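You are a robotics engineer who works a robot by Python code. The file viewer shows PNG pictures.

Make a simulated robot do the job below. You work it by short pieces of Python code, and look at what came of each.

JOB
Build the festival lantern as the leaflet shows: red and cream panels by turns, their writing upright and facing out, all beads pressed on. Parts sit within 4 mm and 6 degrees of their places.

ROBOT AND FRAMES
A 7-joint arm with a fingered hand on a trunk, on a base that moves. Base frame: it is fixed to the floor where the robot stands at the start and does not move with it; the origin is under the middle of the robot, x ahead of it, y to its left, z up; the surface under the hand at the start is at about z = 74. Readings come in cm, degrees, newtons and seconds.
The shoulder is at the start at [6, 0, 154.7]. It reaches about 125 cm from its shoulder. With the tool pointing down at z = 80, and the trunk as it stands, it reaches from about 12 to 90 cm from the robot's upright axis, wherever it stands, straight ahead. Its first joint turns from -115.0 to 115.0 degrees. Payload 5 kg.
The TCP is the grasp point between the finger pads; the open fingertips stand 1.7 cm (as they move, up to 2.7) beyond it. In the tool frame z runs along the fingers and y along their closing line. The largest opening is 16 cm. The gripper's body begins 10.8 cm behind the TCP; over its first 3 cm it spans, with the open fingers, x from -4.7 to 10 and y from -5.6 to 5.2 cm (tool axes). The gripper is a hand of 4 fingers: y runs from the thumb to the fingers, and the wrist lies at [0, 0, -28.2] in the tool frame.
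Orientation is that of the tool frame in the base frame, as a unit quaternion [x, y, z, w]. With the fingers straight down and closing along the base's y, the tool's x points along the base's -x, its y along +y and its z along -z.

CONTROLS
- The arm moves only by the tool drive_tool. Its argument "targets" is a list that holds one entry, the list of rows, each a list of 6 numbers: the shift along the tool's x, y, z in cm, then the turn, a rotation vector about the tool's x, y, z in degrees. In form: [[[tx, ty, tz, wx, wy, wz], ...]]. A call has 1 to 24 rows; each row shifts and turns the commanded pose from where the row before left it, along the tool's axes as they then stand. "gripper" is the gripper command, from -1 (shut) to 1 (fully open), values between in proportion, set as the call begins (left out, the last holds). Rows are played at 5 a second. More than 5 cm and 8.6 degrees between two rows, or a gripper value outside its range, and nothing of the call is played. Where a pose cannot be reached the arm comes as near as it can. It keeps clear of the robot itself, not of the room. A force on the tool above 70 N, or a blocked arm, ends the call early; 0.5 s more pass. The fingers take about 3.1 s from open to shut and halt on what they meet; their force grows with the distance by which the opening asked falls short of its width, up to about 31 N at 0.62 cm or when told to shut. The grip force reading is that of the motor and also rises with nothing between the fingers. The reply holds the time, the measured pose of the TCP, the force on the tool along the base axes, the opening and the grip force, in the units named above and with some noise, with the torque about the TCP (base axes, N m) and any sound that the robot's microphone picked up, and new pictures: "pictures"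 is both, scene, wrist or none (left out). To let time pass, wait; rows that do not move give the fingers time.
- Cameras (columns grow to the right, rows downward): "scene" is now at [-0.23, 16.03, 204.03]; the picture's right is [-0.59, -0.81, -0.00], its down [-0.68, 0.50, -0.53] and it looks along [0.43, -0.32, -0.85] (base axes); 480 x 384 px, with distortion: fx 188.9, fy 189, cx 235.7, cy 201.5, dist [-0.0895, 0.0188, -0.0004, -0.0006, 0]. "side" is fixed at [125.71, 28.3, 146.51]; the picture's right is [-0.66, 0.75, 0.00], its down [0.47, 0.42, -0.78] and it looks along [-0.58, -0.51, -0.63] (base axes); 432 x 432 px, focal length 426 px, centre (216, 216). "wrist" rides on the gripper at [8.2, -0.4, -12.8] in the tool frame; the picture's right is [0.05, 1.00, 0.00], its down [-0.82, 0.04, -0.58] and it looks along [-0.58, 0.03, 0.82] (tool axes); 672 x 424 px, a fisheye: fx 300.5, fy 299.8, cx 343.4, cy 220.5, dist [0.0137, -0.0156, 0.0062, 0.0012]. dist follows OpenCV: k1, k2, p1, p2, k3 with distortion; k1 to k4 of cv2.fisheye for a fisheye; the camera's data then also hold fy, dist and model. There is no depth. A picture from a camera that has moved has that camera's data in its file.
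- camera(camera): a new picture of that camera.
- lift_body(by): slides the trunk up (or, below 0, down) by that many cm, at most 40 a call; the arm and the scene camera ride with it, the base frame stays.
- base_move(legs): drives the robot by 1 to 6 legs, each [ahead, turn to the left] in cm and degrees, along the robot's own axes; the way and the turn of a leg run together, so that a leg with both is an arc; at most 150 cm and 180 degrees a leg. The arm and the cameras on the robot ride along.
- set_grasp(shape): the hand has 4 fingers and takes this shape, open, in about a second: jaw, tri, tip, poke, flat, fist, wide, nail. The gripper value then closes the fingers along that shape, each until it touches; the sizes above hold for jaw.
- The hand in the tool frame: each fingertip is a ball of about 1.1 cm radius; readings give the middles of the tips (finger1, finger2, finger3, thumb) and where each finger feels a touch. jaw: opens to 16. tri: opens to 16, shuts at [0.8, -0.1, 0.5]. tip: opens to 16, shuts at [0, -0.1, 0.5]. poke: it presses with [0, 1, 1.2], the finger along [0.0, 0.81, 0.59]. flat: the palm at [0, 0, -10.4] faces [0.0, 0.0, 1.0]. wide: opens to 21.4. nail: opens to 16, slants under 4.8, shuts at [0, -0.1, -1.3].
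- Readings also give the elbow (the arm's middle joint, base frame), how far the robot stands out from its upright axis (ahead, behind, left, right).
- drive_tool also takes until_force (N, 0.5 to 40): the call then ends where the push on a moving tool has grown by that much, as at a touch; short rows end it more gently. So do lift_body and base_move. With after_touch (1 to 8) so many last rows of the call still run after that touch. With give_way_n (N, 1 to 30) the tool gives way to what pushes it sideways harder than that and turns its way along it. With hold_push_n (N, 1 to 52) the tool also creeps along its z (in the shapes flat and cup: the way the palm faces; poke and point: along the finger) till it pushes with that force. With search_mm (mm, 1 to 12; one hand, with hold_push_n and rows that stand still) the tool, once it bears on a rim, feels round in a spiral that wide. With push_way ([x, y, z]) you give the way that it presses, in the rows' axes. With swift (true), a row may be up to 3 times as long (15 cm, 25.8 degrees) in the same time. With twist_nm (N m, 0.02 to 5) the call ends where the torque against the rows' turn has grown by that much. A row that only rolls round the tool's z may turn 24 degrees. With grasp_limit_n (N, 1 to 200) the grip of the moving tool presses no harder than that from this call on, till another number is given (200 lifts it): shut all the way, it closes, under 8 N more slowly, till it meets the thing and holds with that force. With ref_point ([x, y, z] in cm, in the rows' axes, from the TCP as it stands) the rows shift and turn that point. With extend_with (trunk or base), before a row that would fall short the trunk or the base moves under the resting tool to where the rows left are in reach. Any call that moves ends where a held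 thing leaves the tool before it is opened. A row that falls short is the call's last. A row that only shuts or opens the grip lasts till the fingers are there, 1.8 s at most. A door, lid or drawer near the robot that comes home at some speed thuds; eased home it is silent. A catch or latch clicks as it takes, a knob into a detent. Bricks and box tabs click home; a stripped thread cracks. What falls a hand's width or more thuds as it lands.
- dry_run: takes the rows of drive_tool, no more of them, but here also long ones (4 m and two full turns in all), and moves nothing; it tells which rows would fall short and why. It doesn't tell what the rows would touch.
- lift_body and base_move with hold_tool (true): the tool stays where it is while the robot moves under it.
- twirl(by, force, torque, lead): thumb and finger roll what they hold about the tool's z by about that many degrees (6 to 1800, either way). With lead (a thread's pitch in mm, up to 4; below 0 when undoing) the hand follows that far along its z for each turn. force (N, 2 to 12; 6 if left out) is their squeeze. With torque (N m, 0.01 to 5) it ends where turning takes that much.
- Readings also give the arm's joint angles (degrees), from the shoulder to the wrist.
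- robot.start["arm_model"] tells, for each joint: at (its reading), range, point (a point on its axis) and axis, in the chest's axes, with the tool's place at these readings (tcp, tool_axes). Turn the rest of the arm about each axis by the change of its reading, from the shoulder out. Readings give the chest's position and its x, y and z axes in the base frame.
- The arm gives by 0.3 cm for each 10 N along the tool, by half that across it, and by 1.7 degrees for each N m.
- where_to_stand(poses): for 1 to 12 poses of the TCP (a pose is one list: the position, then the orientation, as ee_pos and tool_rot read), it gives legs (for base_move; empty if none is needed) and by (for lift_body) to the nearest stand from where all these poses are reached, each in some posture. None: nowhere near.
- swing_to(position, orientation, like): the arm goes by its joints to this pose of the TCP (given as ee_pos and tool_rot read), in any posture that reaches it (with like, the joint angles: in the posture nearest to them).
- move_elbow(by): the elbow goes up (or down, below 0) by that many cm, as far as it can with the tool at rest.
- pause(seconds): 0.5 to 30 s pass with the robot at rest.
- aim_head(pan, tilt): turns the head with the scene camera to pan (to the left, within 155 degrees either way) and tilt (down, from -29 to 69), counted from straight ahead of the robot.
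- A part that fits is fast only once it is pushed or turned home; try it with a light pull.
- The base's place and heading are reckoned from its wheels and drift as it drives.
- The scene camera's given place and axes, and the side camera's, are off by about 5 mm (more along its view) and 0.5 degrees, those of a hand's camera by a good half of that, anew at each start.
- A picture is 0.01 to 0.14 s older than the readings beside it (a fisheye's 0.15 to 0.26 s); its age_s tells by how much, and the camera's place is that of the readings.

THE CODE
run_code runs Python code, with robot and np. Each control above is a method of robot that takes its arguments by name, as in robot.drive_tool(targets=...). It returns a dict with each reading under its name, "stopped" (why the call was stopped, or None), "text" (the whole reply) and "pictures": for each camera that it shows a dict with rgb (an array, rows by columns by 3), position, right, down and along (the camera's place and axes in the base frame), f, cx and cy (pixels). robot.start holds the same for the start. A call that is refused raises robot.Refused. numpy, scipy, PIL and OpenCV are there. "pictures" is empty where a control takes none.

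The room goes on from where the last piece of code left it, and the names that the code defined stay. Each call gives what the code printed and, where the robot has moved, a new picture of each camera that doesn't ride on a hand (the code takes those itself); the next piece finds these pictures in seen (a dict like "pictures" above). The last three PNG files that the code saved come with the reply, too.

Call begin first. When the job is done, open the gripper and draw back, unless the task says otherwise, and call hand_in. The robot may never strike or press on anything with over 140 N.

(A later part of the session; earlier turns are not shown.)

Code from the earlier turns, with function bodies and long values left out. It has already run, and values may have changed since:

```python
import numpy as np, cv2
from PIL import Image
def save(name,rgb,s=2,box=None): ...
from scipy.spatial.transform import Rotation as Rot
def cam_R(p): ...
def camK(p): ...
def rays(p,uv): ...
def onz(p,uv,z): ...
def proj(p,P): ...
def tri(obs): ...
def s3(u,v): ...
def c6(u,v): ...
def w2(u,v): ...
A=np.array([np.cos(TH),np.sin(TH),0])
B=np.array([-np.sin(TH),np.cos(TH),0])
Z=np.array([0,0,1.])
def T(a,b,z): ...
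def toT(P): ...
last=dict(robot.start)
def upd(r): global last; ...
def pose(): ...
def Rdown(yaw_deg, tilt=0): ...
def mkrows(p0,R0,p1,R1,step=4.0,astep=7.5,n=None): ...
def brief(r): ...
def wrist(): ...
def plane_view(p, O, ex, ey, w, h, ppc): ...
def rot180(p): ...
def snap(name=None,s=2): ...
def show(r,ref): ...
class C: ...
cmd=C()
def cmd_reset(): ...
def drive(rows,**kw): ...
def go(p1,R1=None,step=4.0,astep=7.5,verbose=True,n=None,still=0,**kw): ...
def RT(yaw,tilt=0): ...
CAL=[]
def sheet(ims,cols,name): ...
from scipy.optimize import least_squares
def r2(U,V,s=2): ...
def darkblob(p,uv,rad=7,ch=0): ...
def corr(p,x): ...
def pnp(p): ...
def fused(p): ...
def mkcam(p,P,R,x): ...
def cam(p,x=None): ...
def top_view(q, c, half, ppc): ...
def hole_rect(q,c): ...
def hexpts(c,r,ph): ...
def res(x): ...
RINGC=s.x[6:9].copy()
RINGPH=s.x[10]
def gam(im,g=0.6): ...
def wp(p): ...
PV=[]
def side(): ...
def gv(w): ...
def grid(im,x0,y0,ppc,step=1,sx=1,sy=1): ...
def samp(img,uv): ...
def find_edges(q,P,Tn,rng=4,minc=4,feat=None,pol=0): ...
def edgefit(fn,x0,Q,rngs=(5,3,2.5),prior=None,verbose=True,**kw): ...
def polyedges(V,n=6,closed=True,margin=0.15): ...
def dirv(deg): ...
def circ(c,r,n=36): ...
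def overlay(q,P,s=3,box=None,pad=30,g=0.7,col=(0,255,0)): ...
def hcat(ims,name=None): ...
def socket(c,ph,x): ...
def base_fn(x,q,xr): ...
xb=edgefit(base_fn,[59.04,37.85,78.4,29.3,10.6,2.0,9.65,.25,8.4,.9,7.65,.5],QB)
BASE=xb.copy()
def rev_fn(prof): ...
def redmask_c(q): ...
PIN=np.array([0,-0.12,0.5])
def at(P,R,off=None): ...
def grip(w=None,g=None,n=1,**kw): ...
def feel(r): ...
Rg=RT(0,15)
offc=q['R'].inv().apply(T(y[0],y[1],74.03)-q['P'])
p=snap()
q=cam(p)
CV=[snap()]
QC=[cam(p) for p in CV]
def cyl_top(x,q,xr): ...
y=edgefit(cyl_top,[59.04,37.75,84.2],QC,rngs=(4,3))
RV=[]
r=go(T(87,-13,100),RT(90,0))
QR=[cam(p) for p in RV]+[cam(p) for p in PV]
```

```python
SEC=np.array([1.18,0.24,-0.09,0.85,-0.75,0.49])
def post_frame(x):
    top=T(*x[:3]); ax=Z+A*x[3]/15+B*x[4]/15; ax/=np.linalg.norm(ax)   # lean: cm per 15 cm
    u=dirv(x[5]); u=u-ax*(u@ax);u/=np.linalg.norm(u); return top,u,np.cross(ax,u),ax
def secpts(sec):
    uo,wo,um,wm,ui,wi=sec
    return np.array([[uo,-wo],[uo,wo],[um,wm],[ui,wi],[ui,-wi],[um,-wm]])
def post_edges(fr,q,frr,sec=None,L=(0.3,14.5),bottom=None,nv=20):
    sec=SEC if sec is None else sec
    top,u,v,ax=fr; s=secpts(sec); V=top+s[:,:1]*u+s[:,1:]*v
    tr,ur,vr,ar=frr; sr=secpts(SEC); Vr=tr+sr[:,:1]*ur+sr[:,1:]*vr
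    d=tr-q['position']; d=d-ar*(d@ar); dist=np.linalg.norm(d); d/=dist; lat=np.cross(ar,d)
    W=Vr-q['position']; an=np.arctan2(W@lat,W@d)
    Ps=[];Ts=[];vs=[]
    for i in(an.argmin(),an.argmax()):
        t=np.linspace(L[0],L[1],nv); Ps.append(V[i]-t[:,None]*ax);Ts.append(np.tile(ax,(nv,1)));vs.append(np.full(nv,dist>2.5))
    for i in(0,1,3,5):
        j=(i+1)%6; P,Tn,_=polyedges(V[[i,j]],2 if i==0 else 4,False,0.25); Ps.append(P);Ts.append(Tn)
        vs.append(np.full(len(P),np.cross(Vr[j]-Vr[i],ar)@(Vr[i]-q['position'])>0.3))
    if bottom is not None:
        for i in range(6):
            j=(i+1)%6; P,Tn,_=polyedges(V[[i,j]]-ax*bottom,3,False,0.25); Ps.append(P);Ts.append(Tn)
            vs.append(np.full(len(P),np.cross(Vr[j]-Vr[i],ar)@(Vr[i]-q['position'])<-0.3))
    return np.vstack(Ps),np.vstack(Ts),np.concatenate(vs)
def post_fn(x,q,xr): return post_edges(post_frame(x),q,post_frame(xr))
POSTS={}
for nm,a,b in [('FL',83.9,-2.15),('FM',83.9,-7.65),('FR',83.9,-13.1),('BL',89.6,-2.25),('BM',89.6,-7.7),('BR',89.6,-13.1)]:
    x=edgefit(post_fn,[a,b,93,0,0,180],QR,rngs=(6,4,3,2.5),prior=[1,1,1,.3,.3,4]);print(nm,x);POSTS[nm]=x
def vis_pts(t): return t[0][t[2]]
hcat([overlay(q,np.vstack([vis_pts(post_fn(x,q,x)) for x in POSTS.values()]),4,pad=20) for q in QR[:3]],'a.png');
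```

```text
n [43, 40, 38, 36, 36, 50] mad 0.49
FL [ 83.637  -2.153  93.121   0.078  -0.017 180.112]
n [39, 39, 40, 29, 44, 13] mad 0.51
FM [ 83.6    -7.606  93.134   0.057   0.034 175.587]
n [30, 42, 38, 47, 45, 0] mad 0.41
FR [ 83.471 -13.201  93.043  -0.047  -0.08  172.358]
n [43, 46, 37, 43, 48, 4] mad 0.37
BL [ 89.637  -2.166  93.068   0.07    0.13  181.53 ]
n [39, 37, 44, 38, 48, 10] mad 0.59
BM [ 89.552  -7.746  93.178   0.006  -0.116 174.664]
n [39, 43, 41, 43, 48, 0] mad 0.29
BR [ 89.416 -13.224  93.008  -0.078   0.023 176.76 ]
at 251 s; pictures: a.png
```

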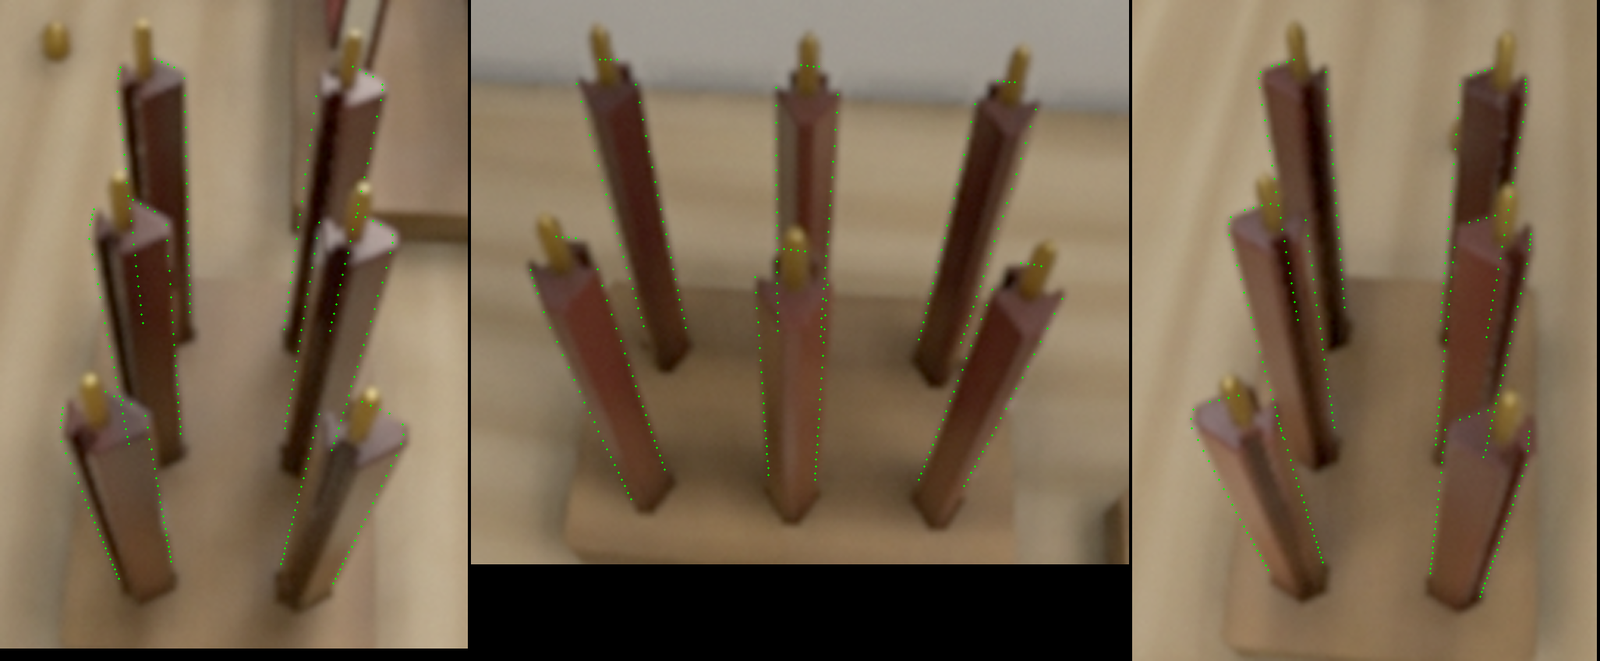

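```python
ROLL=Rot.from_euler('x',-2.7,degrees=True)
def RP(yaw,tilt=0): return RT(yaw,tilt)*ROLL
def yt(): return ' '.join('%.0f'%j for j in last['joint angles'])
for nm,a,b in [('FL',83.63,-2.15),('FM',83.56,-7.65),('FR',83.48,-13.17),('BL',89.62,-2.2),('BM',89.54,-7.72),('BR',89.45,-13.22)]:
    POSTS[nm]=np.array([a,b,93.1,0,0,179.2])
def fit_post_here(q,x0,prior=[.15,.15,.03,.1,.1,1.0],**kw):
    return edgefit(post_fn,x0,[q],rngs=(4,3,2.5),prior=prior,**kw)
x=POSTS['FL']; Rg=RP(89.2)
Pp=T(x[0],x[1],91.9)+dirv(x[5])*0.215
r=go(at(Pp+Z*7,Rg),Rg,gripper=gv(3.1),still=10)
r=go(at(Pp+Z*2.5,Rg),Rg,step=1,until_force=3)
p=snap();q=cam(p);y=fit_post_here(q,x);print(y,toT(q['P']+q['R'].apply(PIN)),p['tips'][[1,3]])
Image.fromarray(overlay(q,vis_pts(post_fn(y,q,y)),4,pad=90)).save('a.png')
```

```text
T[83.341 -2.229 99.64 ] F[-0.8, -0.3, -0.2] gap 3.11 grip 0.1 errT[ 0.023 -0.084  0.235] ang 0.15 
T[83.076 -2.185 94.73 ] F[-0.1, -0.8, 0.0] gap 3.09 grip 0.0 errT[-0.243 -0.04  -0.175] ang 0.19 
n [45] mad 0.10
[ 83.611  -2.215  93.096   0.073  -0.249 179.209] [83.337 -2.2   94.191] [[ 0.06  2.66  0.54]
 [ 0.05 -2.8   0.34]]
at 257 s; pictures: scene, side, a.png
```

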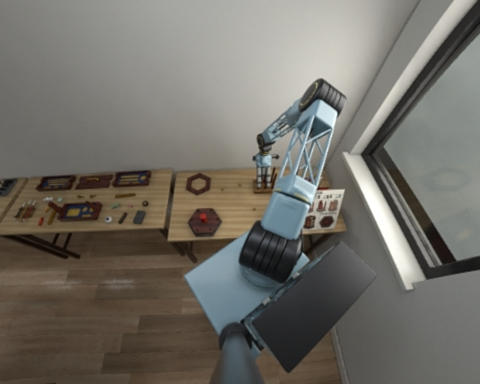

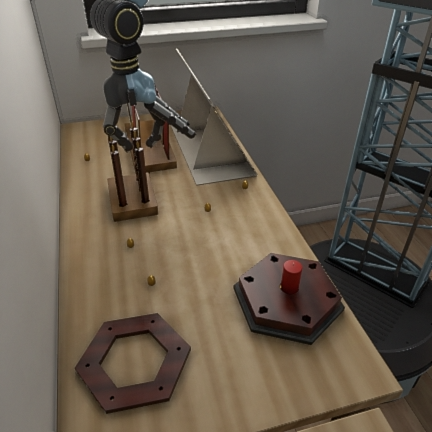

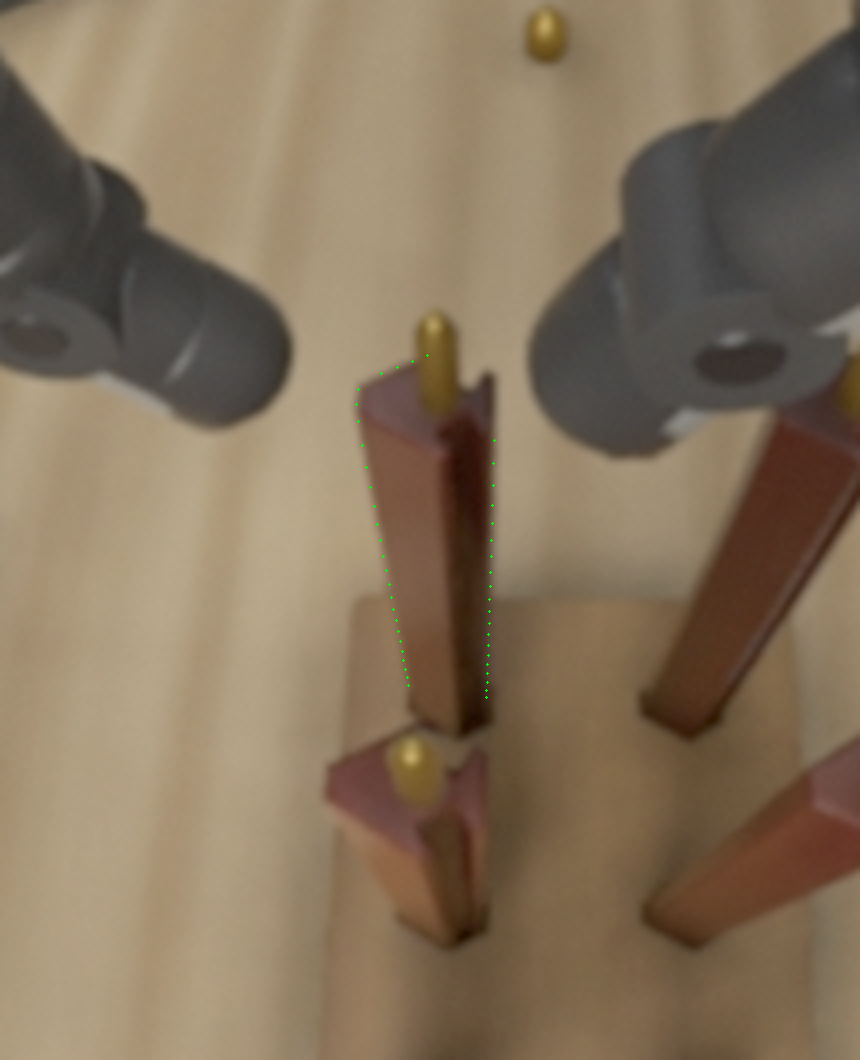

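```python
r=go(at(Pp,Rg),Rg,step=0.6,until_force=3)
p0=snap()
r=grip(g=-1,n=5,grasp_limit_n=15);print(feel(r))
p1=snap()
r=go(cmd.p+Z*1.0,step=0.5,until_force=6)
r=go(cmd.p+Z*4,step=1,until_force=6)
p2=snap();print(feel(last))
hcat([gam(rot180(p))[140:370,250:420].repeat(3,0).repeat(3,1) for p in(p0,p1,p2)],'a.png');
```

```text
T[83.199 -2.249 92.42 ] F[0.5, -0.7, -0.1] gap 3.09 grip 0.1 errT[-0.119 -0.103  0.015] ang 0.12 
{'stopped': None, 'mean force': [0.11, -0.06, 0.02], 'finger_gap': 1.66, 'grip_force': 15.1, 'fingertips': [[2.97, 9.77, 0.3], [-0.02, 1.73, 0.61], [-3.04, 10.0, 0.27], [-0.05, -1.93, 0.48]], 'touch': [None, [-0.03, 1.14, 0.48], None, [0.04, -0.95, 0.42]]}
T[83.123 -2.167 93.32 ] F[0.1, 0.4, -1.3] gap 1.66 grip 14.3 errT[-0.176 -0.005 -0.088] ang 0.15 
T[83.376 -2.172 97.36 ] F[0.3, 0.0, -0.2] gap 1.66 grip 14.7 errT[ 0.101 -0.009 -0.035] ang 0.15 
{'stopped': None, 'mean force': [0.15, 0.16, -0.3], 'finger_gap': 1.66, 'grip_force': 14.8, 'fingertips': [[3.0, 9.53, 0.39], [-0.02, 1.73, 0.61], [-3.03, 9.87, 0.29], [-0.05, -1.93, 0.48]], 'touch': [None, [0.03, 1.09, 0.54], None, [-0.04, -0.89, 0.37]]}
at 265 s; pictures: scene, side, a.png
```

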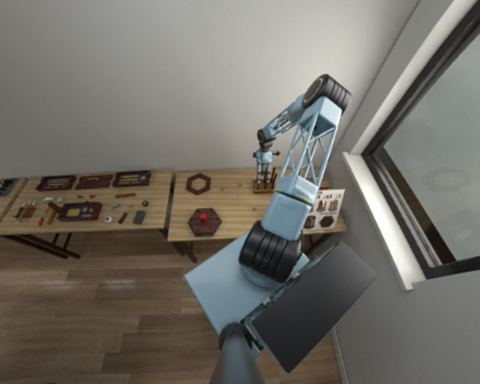

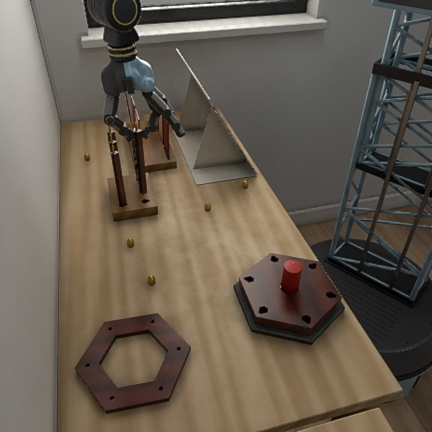

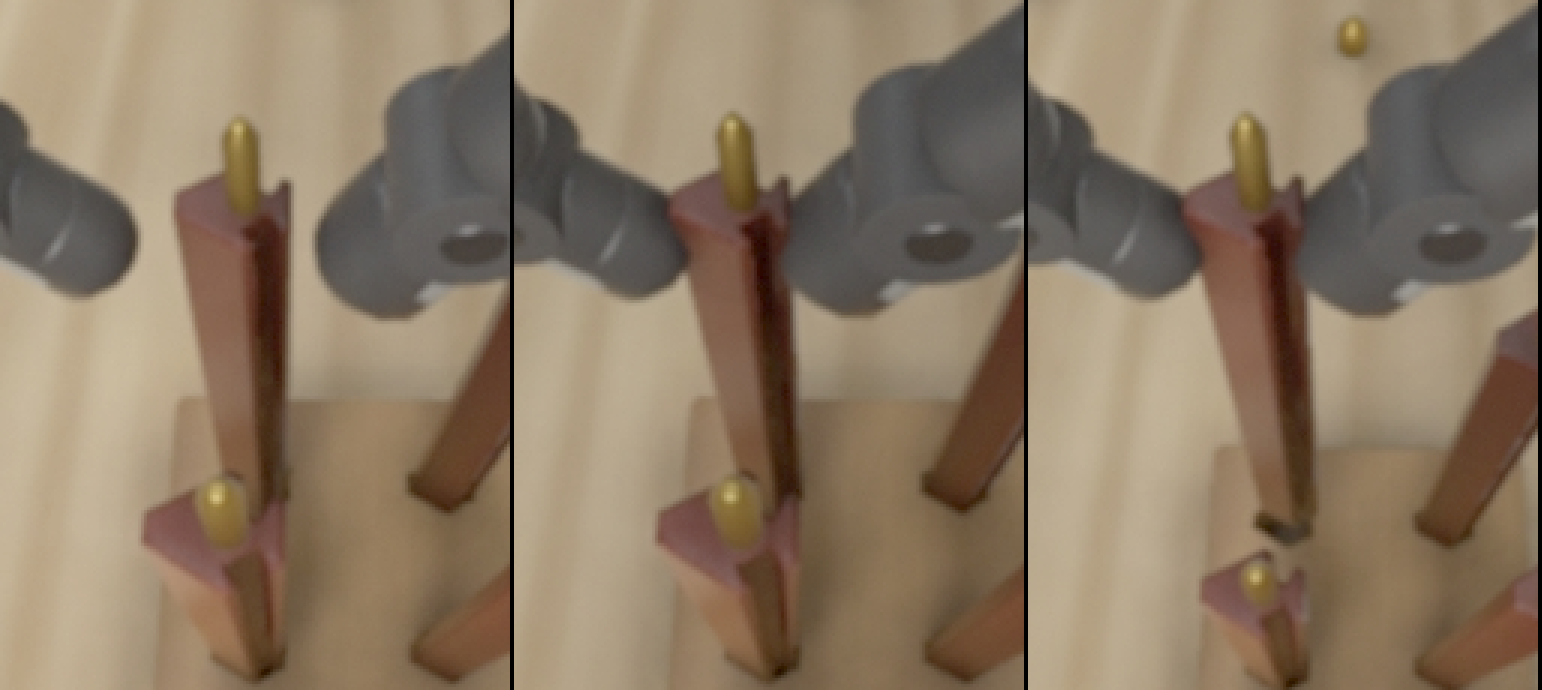

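```python
def side_avg(n=3):
    ps=[side() for i in range(n)]; p=dict(ps[0]); p['rgb']=np.mean([x['rgb'] for x in ps],0).round().astype(np.uint8); return p
r=go(cmd.p+Z*16,step=2.5)
SP=side_avg(4)
def ring_fn(x,q,xr=None):
    # x: a,b,z,phase,Rout,Rin
    c=T(*x[:3]); P,Tn,_=polyedges(hexpts(c,x[4],x[3]),12,margin=.08); vis=((P-q['position'])*np.cross(Tn,Z)).sum(1)>1.0
    P2,T2,_=polyedges(hexpts(c,x[5],x[3]),8,margin=.12); vis2=((P2-q['position'])*np.cross(T2,Z)).sum(1)<-1.0
    return np.vstack([P,P2]),np.vstack([Tn,T2]),np.r_[vis,vis2]
xr_=edgefit(ring_fn,[*toT(RINGC),RINGPH,10.6,6.2],[cam(p) for p in CAL[:12]],rngs=(6,3,2.5));print(xr_)
RING=xr_.copy()
def scene_edges(q):
    L=[ring_fn(RING,q),base_fn(xb,q,xb)]+[post_fn(POSTS[k],q,POSTS[k]) for k in('BL','FM')]
    L[1]=(L[1][0],L[1][1],L[1][2]&~((np.arange(len(L[1][0]))>=84)&(np.arange(len(L[1][0]))<120)))
    return [np.concatenate([l[i] for l in L]) for i in range(3)]
XS=np.zeros(6)
for rg in(6,4,3,2.5):
    q=corr(SP,XS); P,Tn,vis=scene_edges(q); e,nr,ok=find_edges(q,P,Tn,rg); ok&=vis
    s=least_squares(lambda x:np.r_[((proj(corr(SP,x),P)-e)*nr).sum(1)[ok],x/np.array([.5,.5,1,.5,.5,.5])*.3],XS,loss='cauchy',f_scale=.5 if rg<4 else 1.5);XS=s.x
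    print(XS,ok.sum(),np.median(abs(s.fun)))
Image.fromarray(overlay(corr(SP,XS),P[vis],3,pad=10)).save('a.png')
```

```text
T[ 83.257  -1.986 113.32 ] F[-0.5, 0.1, -1.1] gap 1.64 grip 15.2 errT[-0.03   0.178 -0.07 ] ang 0.15 
n [75, 63, 64, 66, 62, 68, 61, 64, 75, 62, 68, 66] mad 0.31
[92.906 43.393 75.    -4.041 10.904  6.417]
[-0.103  0.932 -0.083  0.593  0.036 -0.015] 299 0.18140888766979726
[-0.127  0.761 -0.032  0.477  0.047 -0.038] 290 0.16032430273450765
[-0.339  0.29   0.006  0.176  0.16  -0.161] 292 0.12885258099092256
[-0.35   0.287  0.004  0.175  0.167 -0.163] 295 0.13376821967942265
at 267 s; pictures: scene, side, a.png
```

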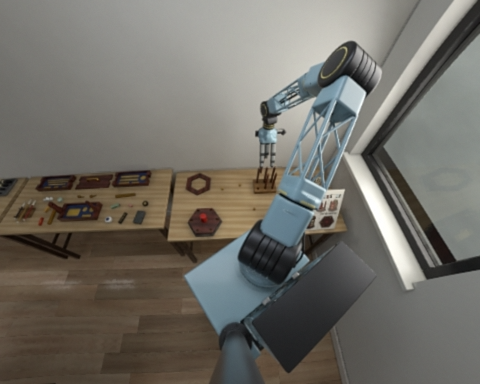

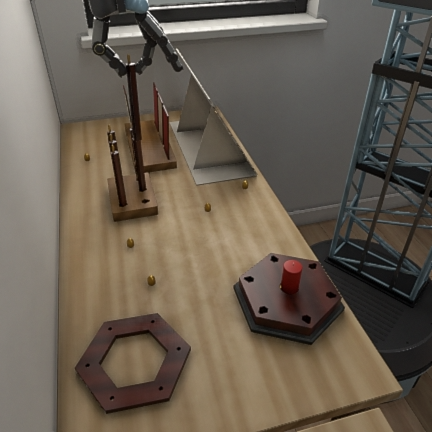

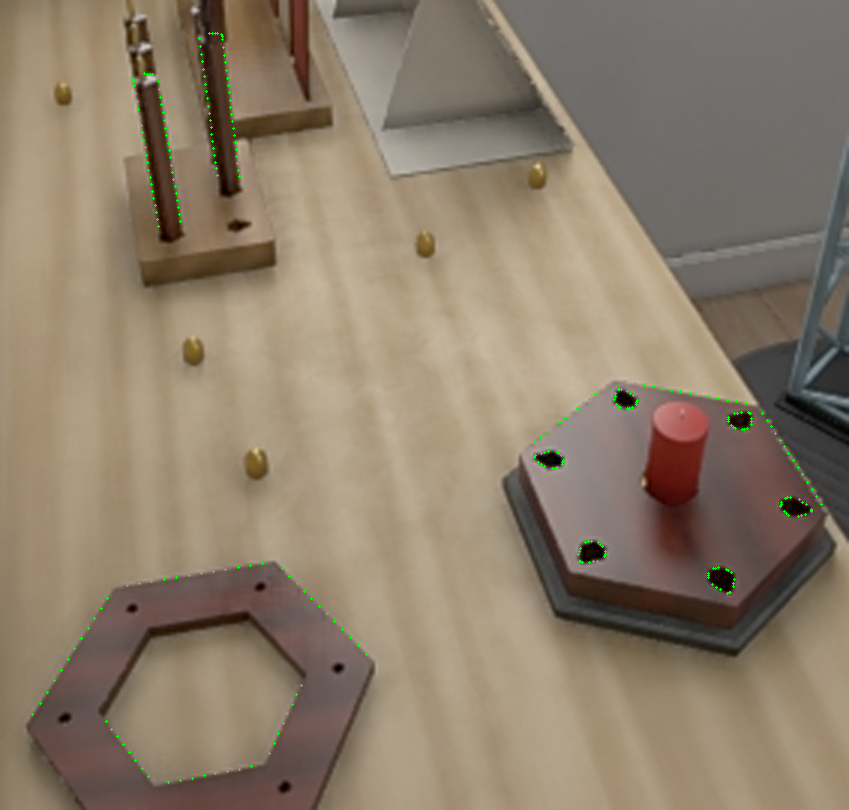

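```python
def held_frame(h,q):
    # h: top xyz in tool, rotvec deg (about tool axes) of nominal frame HN
    M=(q['R']*Rot.from_rotvec(np.radians(h[3:6]))*HN).as_matrix()
    return q['P']+q['R'].apply(h[:3]),M[:,0],M[:,1],M[:,2]
def set_nominal(x,P,R):
    global HN
    top,u,v,ax=post_frame(x); HN=R.inv()*Rot.from_matrix(np.c_[u,v,ax]); return np.r_[R.inv().apply(top-P),0,0,0]
def sidecam(qw,n=3):
    q=corr(side_avg(n),XS); q['P']=qw['P'];q['R']=qw['R']; q['side']=True; return q
def held_fn(h,q,hr):
    P,Tn,vis=post_edges(held_frame(h,q),q,held_frame(hr,q),L=(3.0,h[6]-0.5),bottom=h[6],nv=24)
    return P,Tn,vis
q1=cam(p1); h0=np.r_[set_nominal(POSTS['FL'],q1['P'],q1['R']),18.0];print(h0)
r=go(T(76,20,114),RP(30),step=3)
r=go(T(76,42,98),RP(-15),step=3)
qw=cam(snap()); qs=sidecam(qw)
h=edgefit(held_fn,h0,[qw,qs],rngs=(8,5,3,2.5),prior=[.1,.2,.08,3,3,2,2]);print(h)
hcat([overlay(q,vis_pts(held_fn(h,q,h)),s_,pad=25) for q,s_ in((qw,5),(qs,7))],'a.png');
```

```text
[-0.105 -0.368 -0.766  0.     0.     0.    18.   ]
T[ 75.92   20.195 113.96 ] F[-0.8, -0.6, -0.2] gap 1.64 grip 15.1 errT[-0.08   0.195 -0.04 ] ang 0.21 
T[75.835 42.101 97.95 ] F[-0.2, -0.4, -0.4] gap 1.64 grip 14.9 errT[-0.165  0.101 -0.05 ] ang 0.42 
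n [56, 54] mad 0.13
[-0.183 -0.004 -0.604  1.409  0.412 -2.27  18.199]
at 272 s; pictures: scene, side, a.png
```

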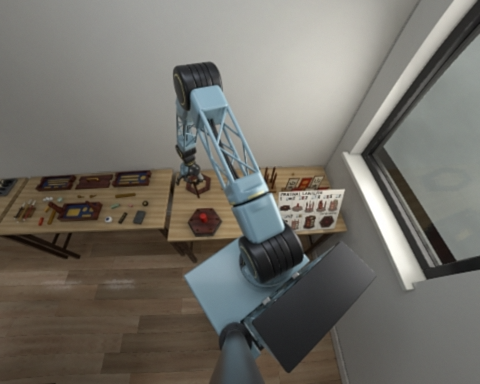

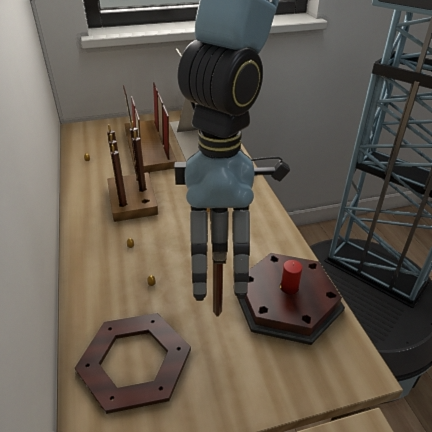

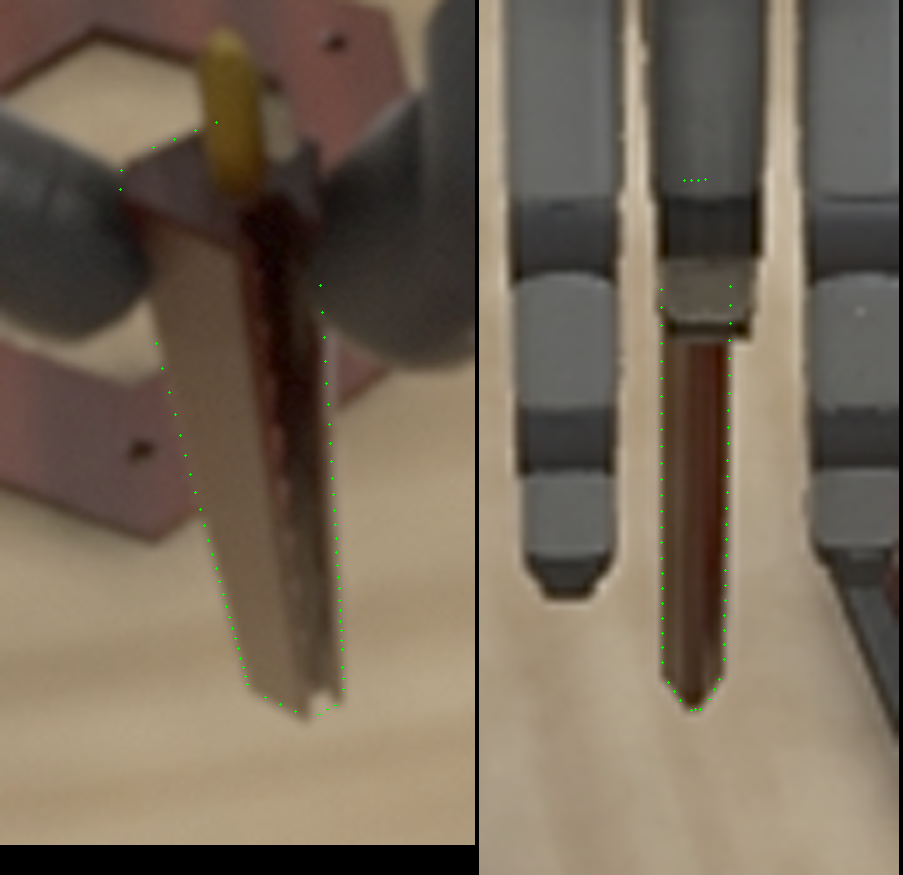

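```python
def tool_for(h,origin,phi):
    Rp=Rot.from_matrix(np.c_[dirv(phi),dirv(phi+90),Z])
    R=Rp*(Rot.from_rotvec(np.radians(h[3:6]))*HN).inv()
    return np.array(origin)-R.apply(h[:3]),R
def sock(k,z): 
    ph=BASE[3]+60*k; return T(BASE[0],BASE[1],z)+dirv(ph)*8.49,ph
def base_here(q):
    def f(y,q,yr):
        P,Tn,vis=base_fn(np.r_[y[0],y[1],BASE[2],y[2],BASE[4:]],q,None); vis=vis.copy(); vis[84:120]=False; return P,Tn,vis
    return edgefit(f,BASE[[0,1,3]],[q],rngs=(3,2.5),verbose=False,prior=[.15,.15,.3])
def report_post(h,q,k):
    top,u,v,ax=held_frame(h,q); bot=top-ax*h[6]; S_,ph=sock(k,78.08)
    d=bot-S_; print('bottom-socket radial %.2f tang %.2f z %.2f'%(d@dirv(ph),d@dirv(ph+90),d[2]),'lean(deg) %.2f %.2f'%(np.degrees(ax@dirv(ph)),np.degrees(ax@dirv(ph+90))),'yaw %.1f'%np.degrees(np.arcsin(u@dirv(ph+90))))
    return d
k=1
S_,ph=sock(k,78.08+h[6]+5);P,R=tool_for(h,S_,ph)
r=go(cmd.p+Z*4); r=go(P,R,step=3)
r=go(P-Z*4.3,R,step=1.5,until_force=3)
qw=cam(snap()); qs=sidecam(qw)
h2=edgefit(held_fn,h,[qw],rngs=(3,2.5),prior=[.03,.1,.03,1,1,.5,.02]);print(h2)
report_post(h2,qw,k);print(base_here(qw)-BASE[[0,1,3]])
def ov_post(h,k,qw,qs,name='a.png'):
    sk=polyedges(socket(T(*BASE[:3]),BASE[3]+60*k,BASE[6:12]),3)[0]
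    ims=[]
    for q,s_ in((qw,9),(qs,12)):
        top,u,v,ax=held_frame(h,q); c=proj(q,top-ax*h[6])[0].astype(int); w=300//s_+5
        ims.append(overlay(q,np.vstack([vis_pts(held_fn(h,q,h)),sk]),s_,box=(c[0]-w,c[1]-w,c[0]+w,c[1]+w),g=.55))
    hcat(ims,name)
ov_post(h2,k,qw,qs)
```

```text
T[ 75.919  41.988 102.17 ] F[-0.2, -0.3, -0.3] gap 1.64 grip 15.6 errT[-0.028 -0.044  0.186] ang 0.31 
T[ 59.164  46.229 100.54 ] F[0.5, 1.2, -0.5] gap 1.65 grip 14.6 errT[ 0.178 -0.063 -0.135] ang 0.38 
T[59.12  46.261 96.21 ] F[0.6, 0.1, 0.0] gap 1.65 grip 14.7 errT[ 0.134 -0.031 -0.165] ang 0.38 
n [55] mad 0.16
[-0.202 -0.069 -0.616  0.71   0.758 -1.725 18.2  ]
bottom-socket radial 0.04 tang -0.01 z 0.58 lean(deg) -0.39 -0.48 yaw -0.5
[-0.016  0.03   0.141]
at 277 s; pictures: scene, side, a.png
```

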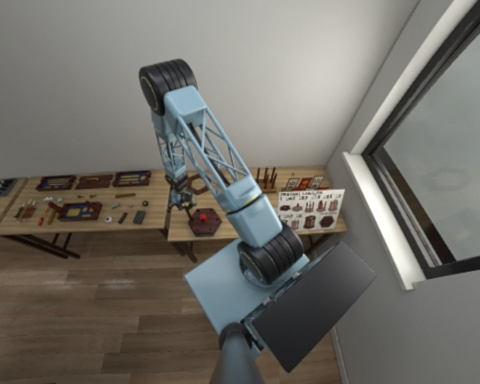

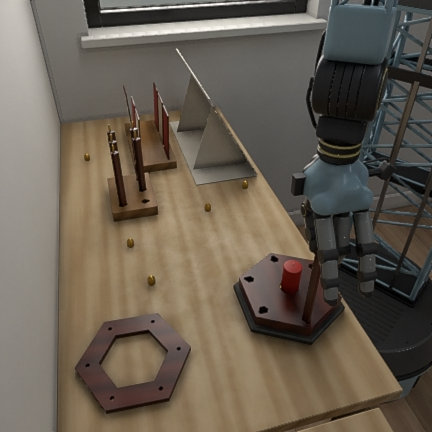

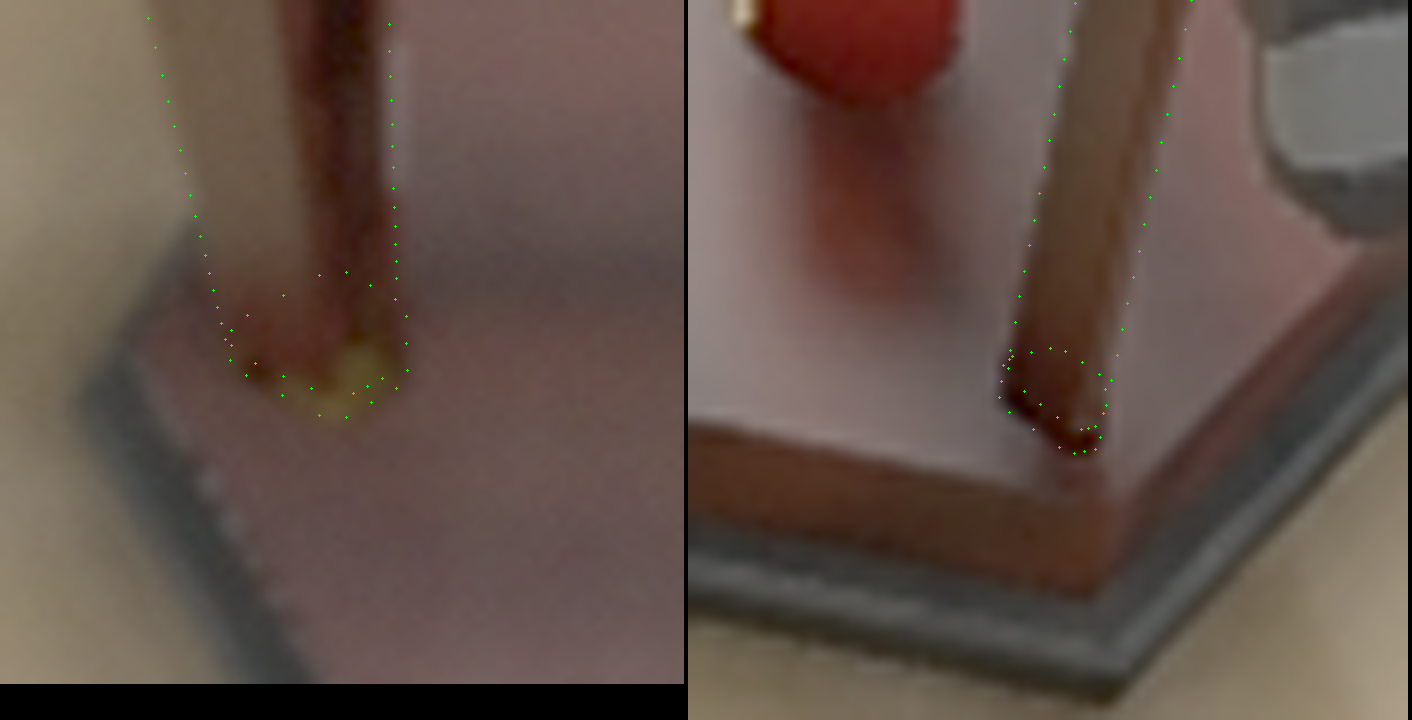

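```python
h=h2
def botz(h):
    P,R=pose(); return (P+R.apply(h[:3]))[2]-h[6]
r=go(cmd.p-Z*3.6,step=0.2,until_force=3)
print('bottom z',botz(h))
qw=cam(snap()); print(last['mean force']); qs=sidecam(qw)
report_post(h,qw,k); ov_post(h,k,qw,qs)
```

```text
T[59.107 46.43  94.03 ] F[-0.3, -0.4, 1.2] gap 1.72 grip 14.7 errT[0.093 0.145 1.289] ang 0.38 STOP stopped in row 13: the force on the tool changed by as much as was asked; the commanded pose now lies on the row's line, as far along as the tool got
bottom z 76.44015601259652
[-0.21, -0.33, 1.25]
bottom-socket radial 0.21 tang 0.01 z -1.67 lean(deg) -0.38 -0.51 yaw -0.4
at 281 s; pictures: scene, side, a.png
```

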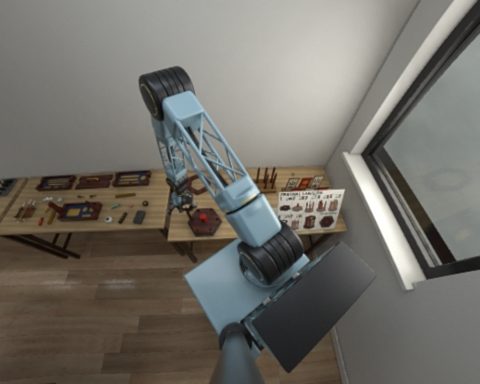

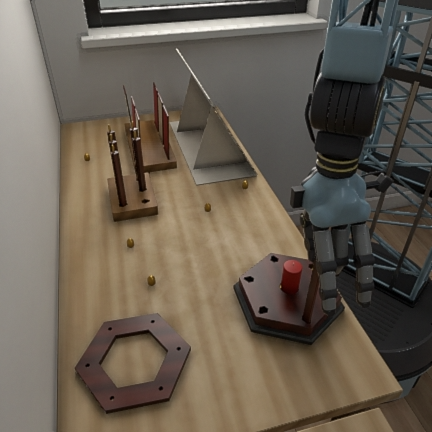

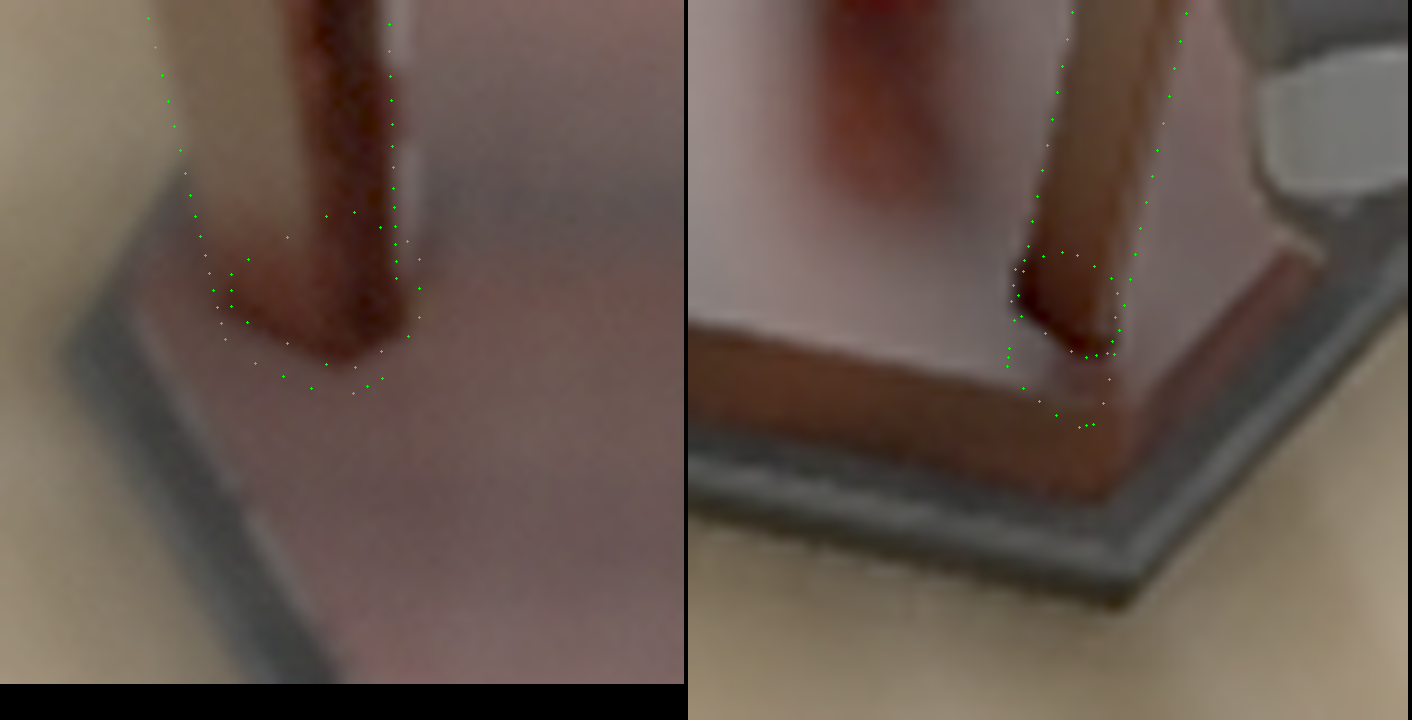

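```python
for i in range(2):
    r=go(cmd.p-Z*0.8,step=0.1,until_force=9)
    r=upd(robot.pause(seconds=0.5));print('bottom z',botz(h),r['mean force'],feel(r))
    if r['mean force'][2]>4: break
print(r['text'])
```

```text
T[59.101 46.402 94.   ] F[-0.6, 0.3, 2.7] gap 1.78 grip 14.8 errT[-0.006 -0.028  0.77 ] ang 0.38 STOP stopped in row 6: the force on the tool changed by as much as was asked; the commanded pose now lies on the row's line, as far along as the tool got
bottom z 76.41015601259652 [-0.39, -0.12, 2.71] {'stopped': None, 'mean force': [-0.39, -0.12, 2.71], 'finger_gap': 1.78, 'grip_force': 15.0, 'fingertips': [[3.0, 9.53, 0.39], [0.02, 1.81, 0.5], [-3.03, 9.87, 0.29], [-0.03, -1.88, 0.27]], 'touch': [None, [-0.05, 1.09, 0.49], None, [0.02, -0.87, 0.51]]}
T[59.026 46.426 93.92 ] F[-0.7, -0.1, 3.2] gap 1.8 grip 15.5 errT[-0.074  0.024  0.72 ] ang 0.38 STOP stopped in row 6: the force on the tool changed by as much as was asked; the commanded pose now lies on the row's line, as far along as the tool got
bottom z 76.33015601259652 [-0.12, -0.31, 3.24] {'stopped': None, 'mean force': [-0.12, -0.31, 3.24], 'finger_gap': 1.8, 'grip_force': 14.7, 'fingertips': [[3.0, 9.53, 0.39], [0.02, 1.81, 0.5], [-3.03, 9.87, 0.29], [-0.03, -1.88, 0.27]], 'touch': [None, [0.02, 1.06, 0.53], None, [-0.03, -0.87, 0.46]]}
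t: 285.4
ee_pos: [74.75, 7.31, 93.92]
tool_rot: [0.304, 0.952, 0.032, 0.011]
wrist_force: [0.3, 0.3, 3.0]
mean force: [-0.12, -0.31, 3.24]
wrist_torque: [0.03, -0.01, 0.0]
finger_gap: 1.8
grip_force: 14.7
shape: tip
fingertips: [[3.0, 9.53, 0.39], [0.02, 1.81, 0.5], [-3.03, 9.87, 0.29], [-0.03, -1.88, 0.27]]
touch: [-, [0.02, 1.06, 0.53], -, [-0.03, -0.87, 0.46]]
joint angles: [-1.5, 56.3, 5.0, 115.5, -12.2, 5.9, -38.0]
elbow: [62.79, 1.79, 166.94]
trunk travel left (down, up): [-78.3, 20.7]
robot x, y, heading: [13.36, 0.31, 0.2]
stands out: [71.6, 31.0, 35.0, 35.0]
chest position: [13.05, 0.07, 142.79]
chest axes: [[1.0, 0.0014, 0.0], [-0.0014, 1.0, -0.0001], [0.0, 0.0001, 1.0]]
head pan, tilt: [-36.3, 57.7]
at 285 s; pictures: scene, side
```

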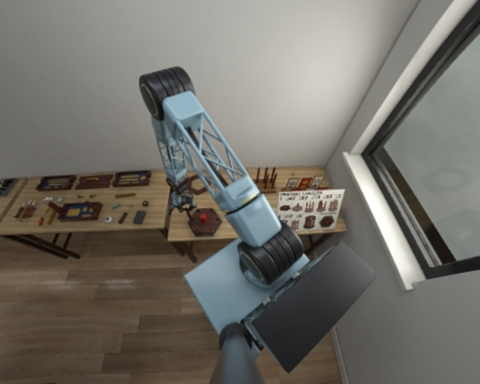

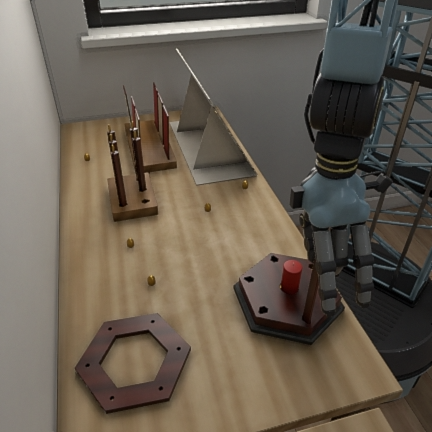

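```python
r=go(cmd.p+Z*0.1,step=0.1)
r=grip(4.0,n=3);print(feel(r))
r=go(cmd.p+Z*6,step=1.5)
qw=cam(snap())
r=go(cmd.p+Z*6+T(10,-10,0))
qs=sidecam(qw)
S_,ph=sock(k,94.65)
x=edgefit(post_fn,[*toT(S_),0,0,ph],[qw,qs],rngs=(5,3,2.5),prior=[1,1,.3,.5,.5,2]);print(x,toT(S_))
hcat([overlay(q,vis_pts(post_fn(x,q,x)),s_,pad=25) for q,s_ in((qw,5),(qs,7))],'a.png');
```

```text
T[58.984 46.399 93.94 ] F[0.3, 0.5, 1.4] gap 1.8 grip 15.0 errT[-0.042 -0.027 -0.08 ] ang 0.38 
{'stopped': None, 'mean force': [0.15, 0.1, 0.24], 'finger_gap': 4.08, 'grip_force': 0.0, 'fingertips': [[3.0, 12.37, -1.49], [-0.01, 2.98, 0.67], [-3.03, 12.38, -1.35], [-0.02, -3.38, 0.44]]}
T[ 58.983  46.197 100.09 ] F[0.6, -0.3, -0.5] gap 4.08 grip 0.1 errT[-0.017 -0.213  0.119] ang 0.38 
T[ 68.919  36.526 106.04 ] F[-0.9, -0.1, -1.3] gap 4.08 grip 0.0 errT[-0.075  0.198  0.023] ang 0.38 
n [44, 45] mad 0.25
[59.108 46.196 94.831 -0.134 -0.127 86.531] [59.164 46.235 94.65 ]
at 291 s; pictures: scene, side, a.png
```

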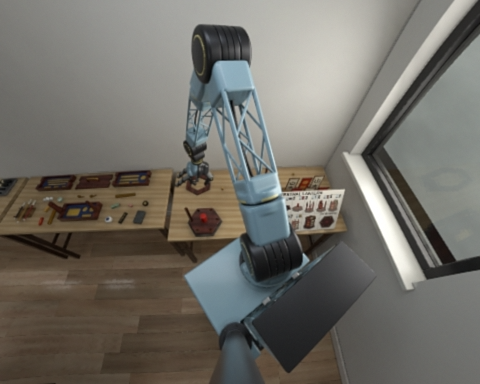

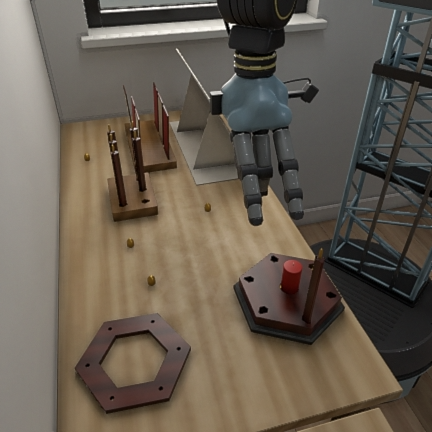

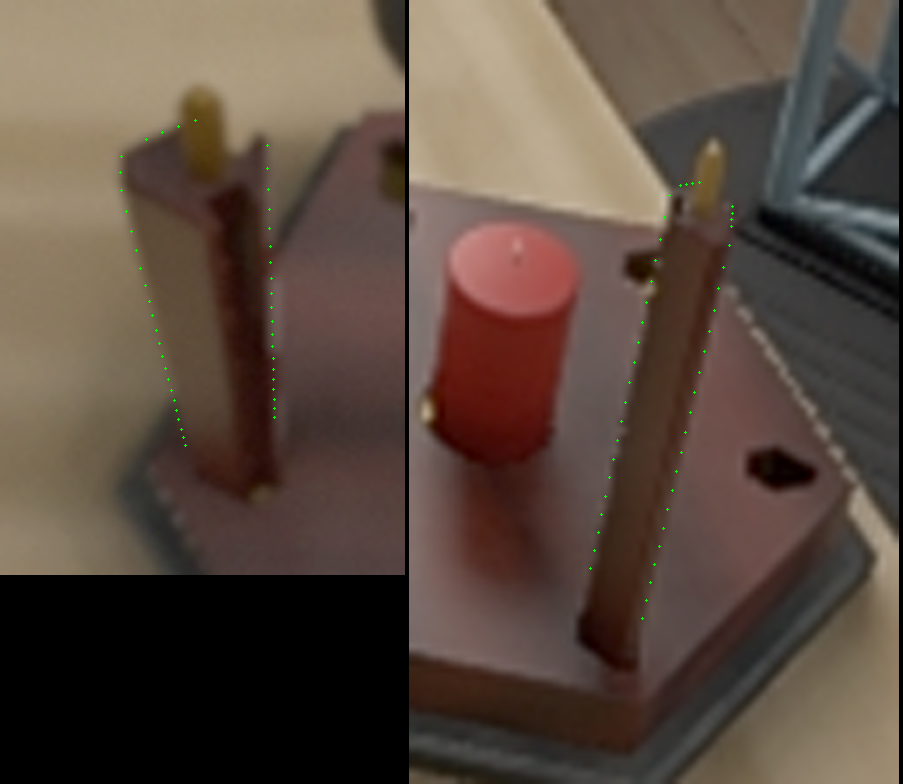

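```python
PIN=np.array([0,-0.03,0.5]); LP=18.25
def pick_post(nm,sgn):
    global h
    x=POSTS[nm]; Rg=RP(89.2 if sgn>0 else -90.8)
    Pp=T(x[0],x[1],91.9)+dirv(x[5])*0.215
    go(T(78,15,106),RP(30*sgn),gripper=gv(3.0),verbose=False)
    go(at(Pp+Z*8,Rg),Rg,still=3,verbose=False)
    r=go(at(Pp+Z*2.5,Rg),Rg,step=1,until_force=3)
    if r['stopped']: return False
    q=cam(snap());y=fit_post_here(q,x,verbose=False)
    pin=q['P']+q['R'].apply(PIN); d=(T(y[0],y[1],0)+dirv(x[5])*0.215-pin)*[1,1,0]
    print('post seen',y,'offset to pinch',toT(d),yt())
    if np.linalg.norm(d)>0.45: return False
    r=go(cmd.p+0.6*d+Z*(91.9-(cmd.p+cmd.R.apply(PIN))[2]),Rg,step=0.6,until_force=3)
    if r['stopped']: return False
    q1=cam(snap())
    r=grip(g=-1,n=5,grasp_limit_n=18);print(feel(r))
    if not(1.4<r['finger_gap']<2.1): return False
    h=np.r_[set_nominal(np.r_[y[:2],93.1,0,0,x[5]],q1['P'],q1['R']),LP]
    r=go(cmd.p+Z*3,step=0.7,until_force=6)
    if r['stopped']: return False
    r=go(cmd.p+Z*19,step=2.5,verbose=False)
    return True
def measure_post():
    global h
    go(T(79,20,114),RP(0.4*np.degrees(np.arctan2(-cmd.R.apply([1,0,0])@B,-cmd.R.apply([1,0,0])@A))),step=3,verbose=False)
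    go(T(80,42,99),RP(-13),step=3,verbose=False)
    qw=cam(snap()); qs=sidecam(qw)
    h=edgefit(held_fn,h,[qw,qs],rngs=(9,5,3,2.5),prior=[.1,.25,.08,3,3,2,.1]);print('h',h)
    return hcat([overlay(q,vis_pts(held_fn(h,q,h)),s_,pad=15) for q,s_ in((qw,4),(qs,5))],'b.png')
def hover_post(k):
    global h
    S_,ph=sock(k,78.08+h[6]+0.6);P,R=tool_for(h,S_,ph)
    go(cmd.p*[1,1,0]+Z*117,step=3,verbose=False)
    go(P*[1,1,0]+Z*117,R,step=3,verbose=False)
    r=go(P+Z*2,R,step=2.5,until_force=4,verbose=False)
    for it in range(3):
        r=go(P,R,step=1,until_force=3) if it==0 else go(cmd.p-d*[1,1,0]*0.8,step=1)
        qw=cam(snap()); qs=sidecam(qw)
        h=edgefit(held_fn,h,[qw],rngs=(3,2.5),prior=[.03,.1,.03,1,1,.5,.02],verbose=False)
        d=report_post(h,qw,k); bb=base_here(qw)-BASE[[0,1,3]]; d=d-T(bb[0],bb[1],0); print('  base',bb,'rel',toT(d),yt())
        if np.hypot(d[0],d[1])<0.09: break
    ov_post(h,k,qw,qs)
def insert_post(k):
    r=go(cmd.p-Z*3.0,step=0.2,until_force=4)
    z=botz(h);print('bottom z',z)
    if z>76.75: 
        qw=cam(snap()); qs=sidecam(qw); ov_post(h,k,qw,qs); return False
    r=grip(4.0,n=3)
    r=go(cmd.p+Z*7,step=1.5,verbose=False)
    qw=cam(snap())
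    r=go(cmd.p+Z*6,verbose=False); r=go(T(76,25,107),verbose=False)
    qs=sidecam(qw); S_,ph=sock(k,94.7)
    x=edgefit(post_fn,[*toT(S_),0,0,ph],[qw,qs],rngs=(5,3,2.5),prior=[1,1,.3,.5,.5,2]);print(x,toT(S_))
    return True
ok=pick_post('FM',1)
if ok: measure_post(); hover_post(0)
```

```text
T[83.311 -7.768 94.86 ] F[-0.4, 0.4, 0.0] gap 3.04 grip 0.2 errT[-0.028 -0.122 -0.041] ang 0.35 
post seen [ 83.576  -7.782  93.11    0.086  -0.331 178.578] offset to pinch [-0.075 -0.072  0.   ] 69 68 31 91 -51 40 -158
T[83.476 -7.675 92.36 ] F[1.0, -0.2, -0.4] gap 3.04 grip 0.0 errT[ 0.19   0.047 -0.041] ang 0.29 
{'stopped': None, 'mean force': [0.09, -0.16, 0.03], 'finger_gap': 1.58, 'grip_force': 17.8, 'fingertips': [[3.02, 9.59, 0.46], [0.01, 1.84, 0.61], [-2.95, 9.91, 0.29], [-0.06, -1.92, 0.36]], 'touch': [None, [0.05, 1.05, 0.54], None, [-0.05, -0.98, 0.37]]}
T[83.345 -7.747 95.42 ] F[0.0, 0.6, -1.1] gap 1.58 grip 17.7 errT[ 0.019 -0.035  0.028] ang 0.14 
n [56, 58] mad 0.34
h [-0.306 -0.075 -0.489  0.387  0.585  2.424 17.893]
T[66.403 42.205 96.04 ] F[0.2, -0.3, -0.2] gap 1.58 grip 17.8 errT[ 0.019  0.018 -0.044] ang 0.23 
bottom-socket radial 0.03 tang -0.09 z 0.57 lean(deg) 0.11 0.07 yaw 0.5
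  base [ 0.087 -0.04   0.03 ] rel [-0.011 -0.025  0.568] -1 55 -1 112 -2 10 4
at 325 s; pictures: scene, side, b.png, a.png
```

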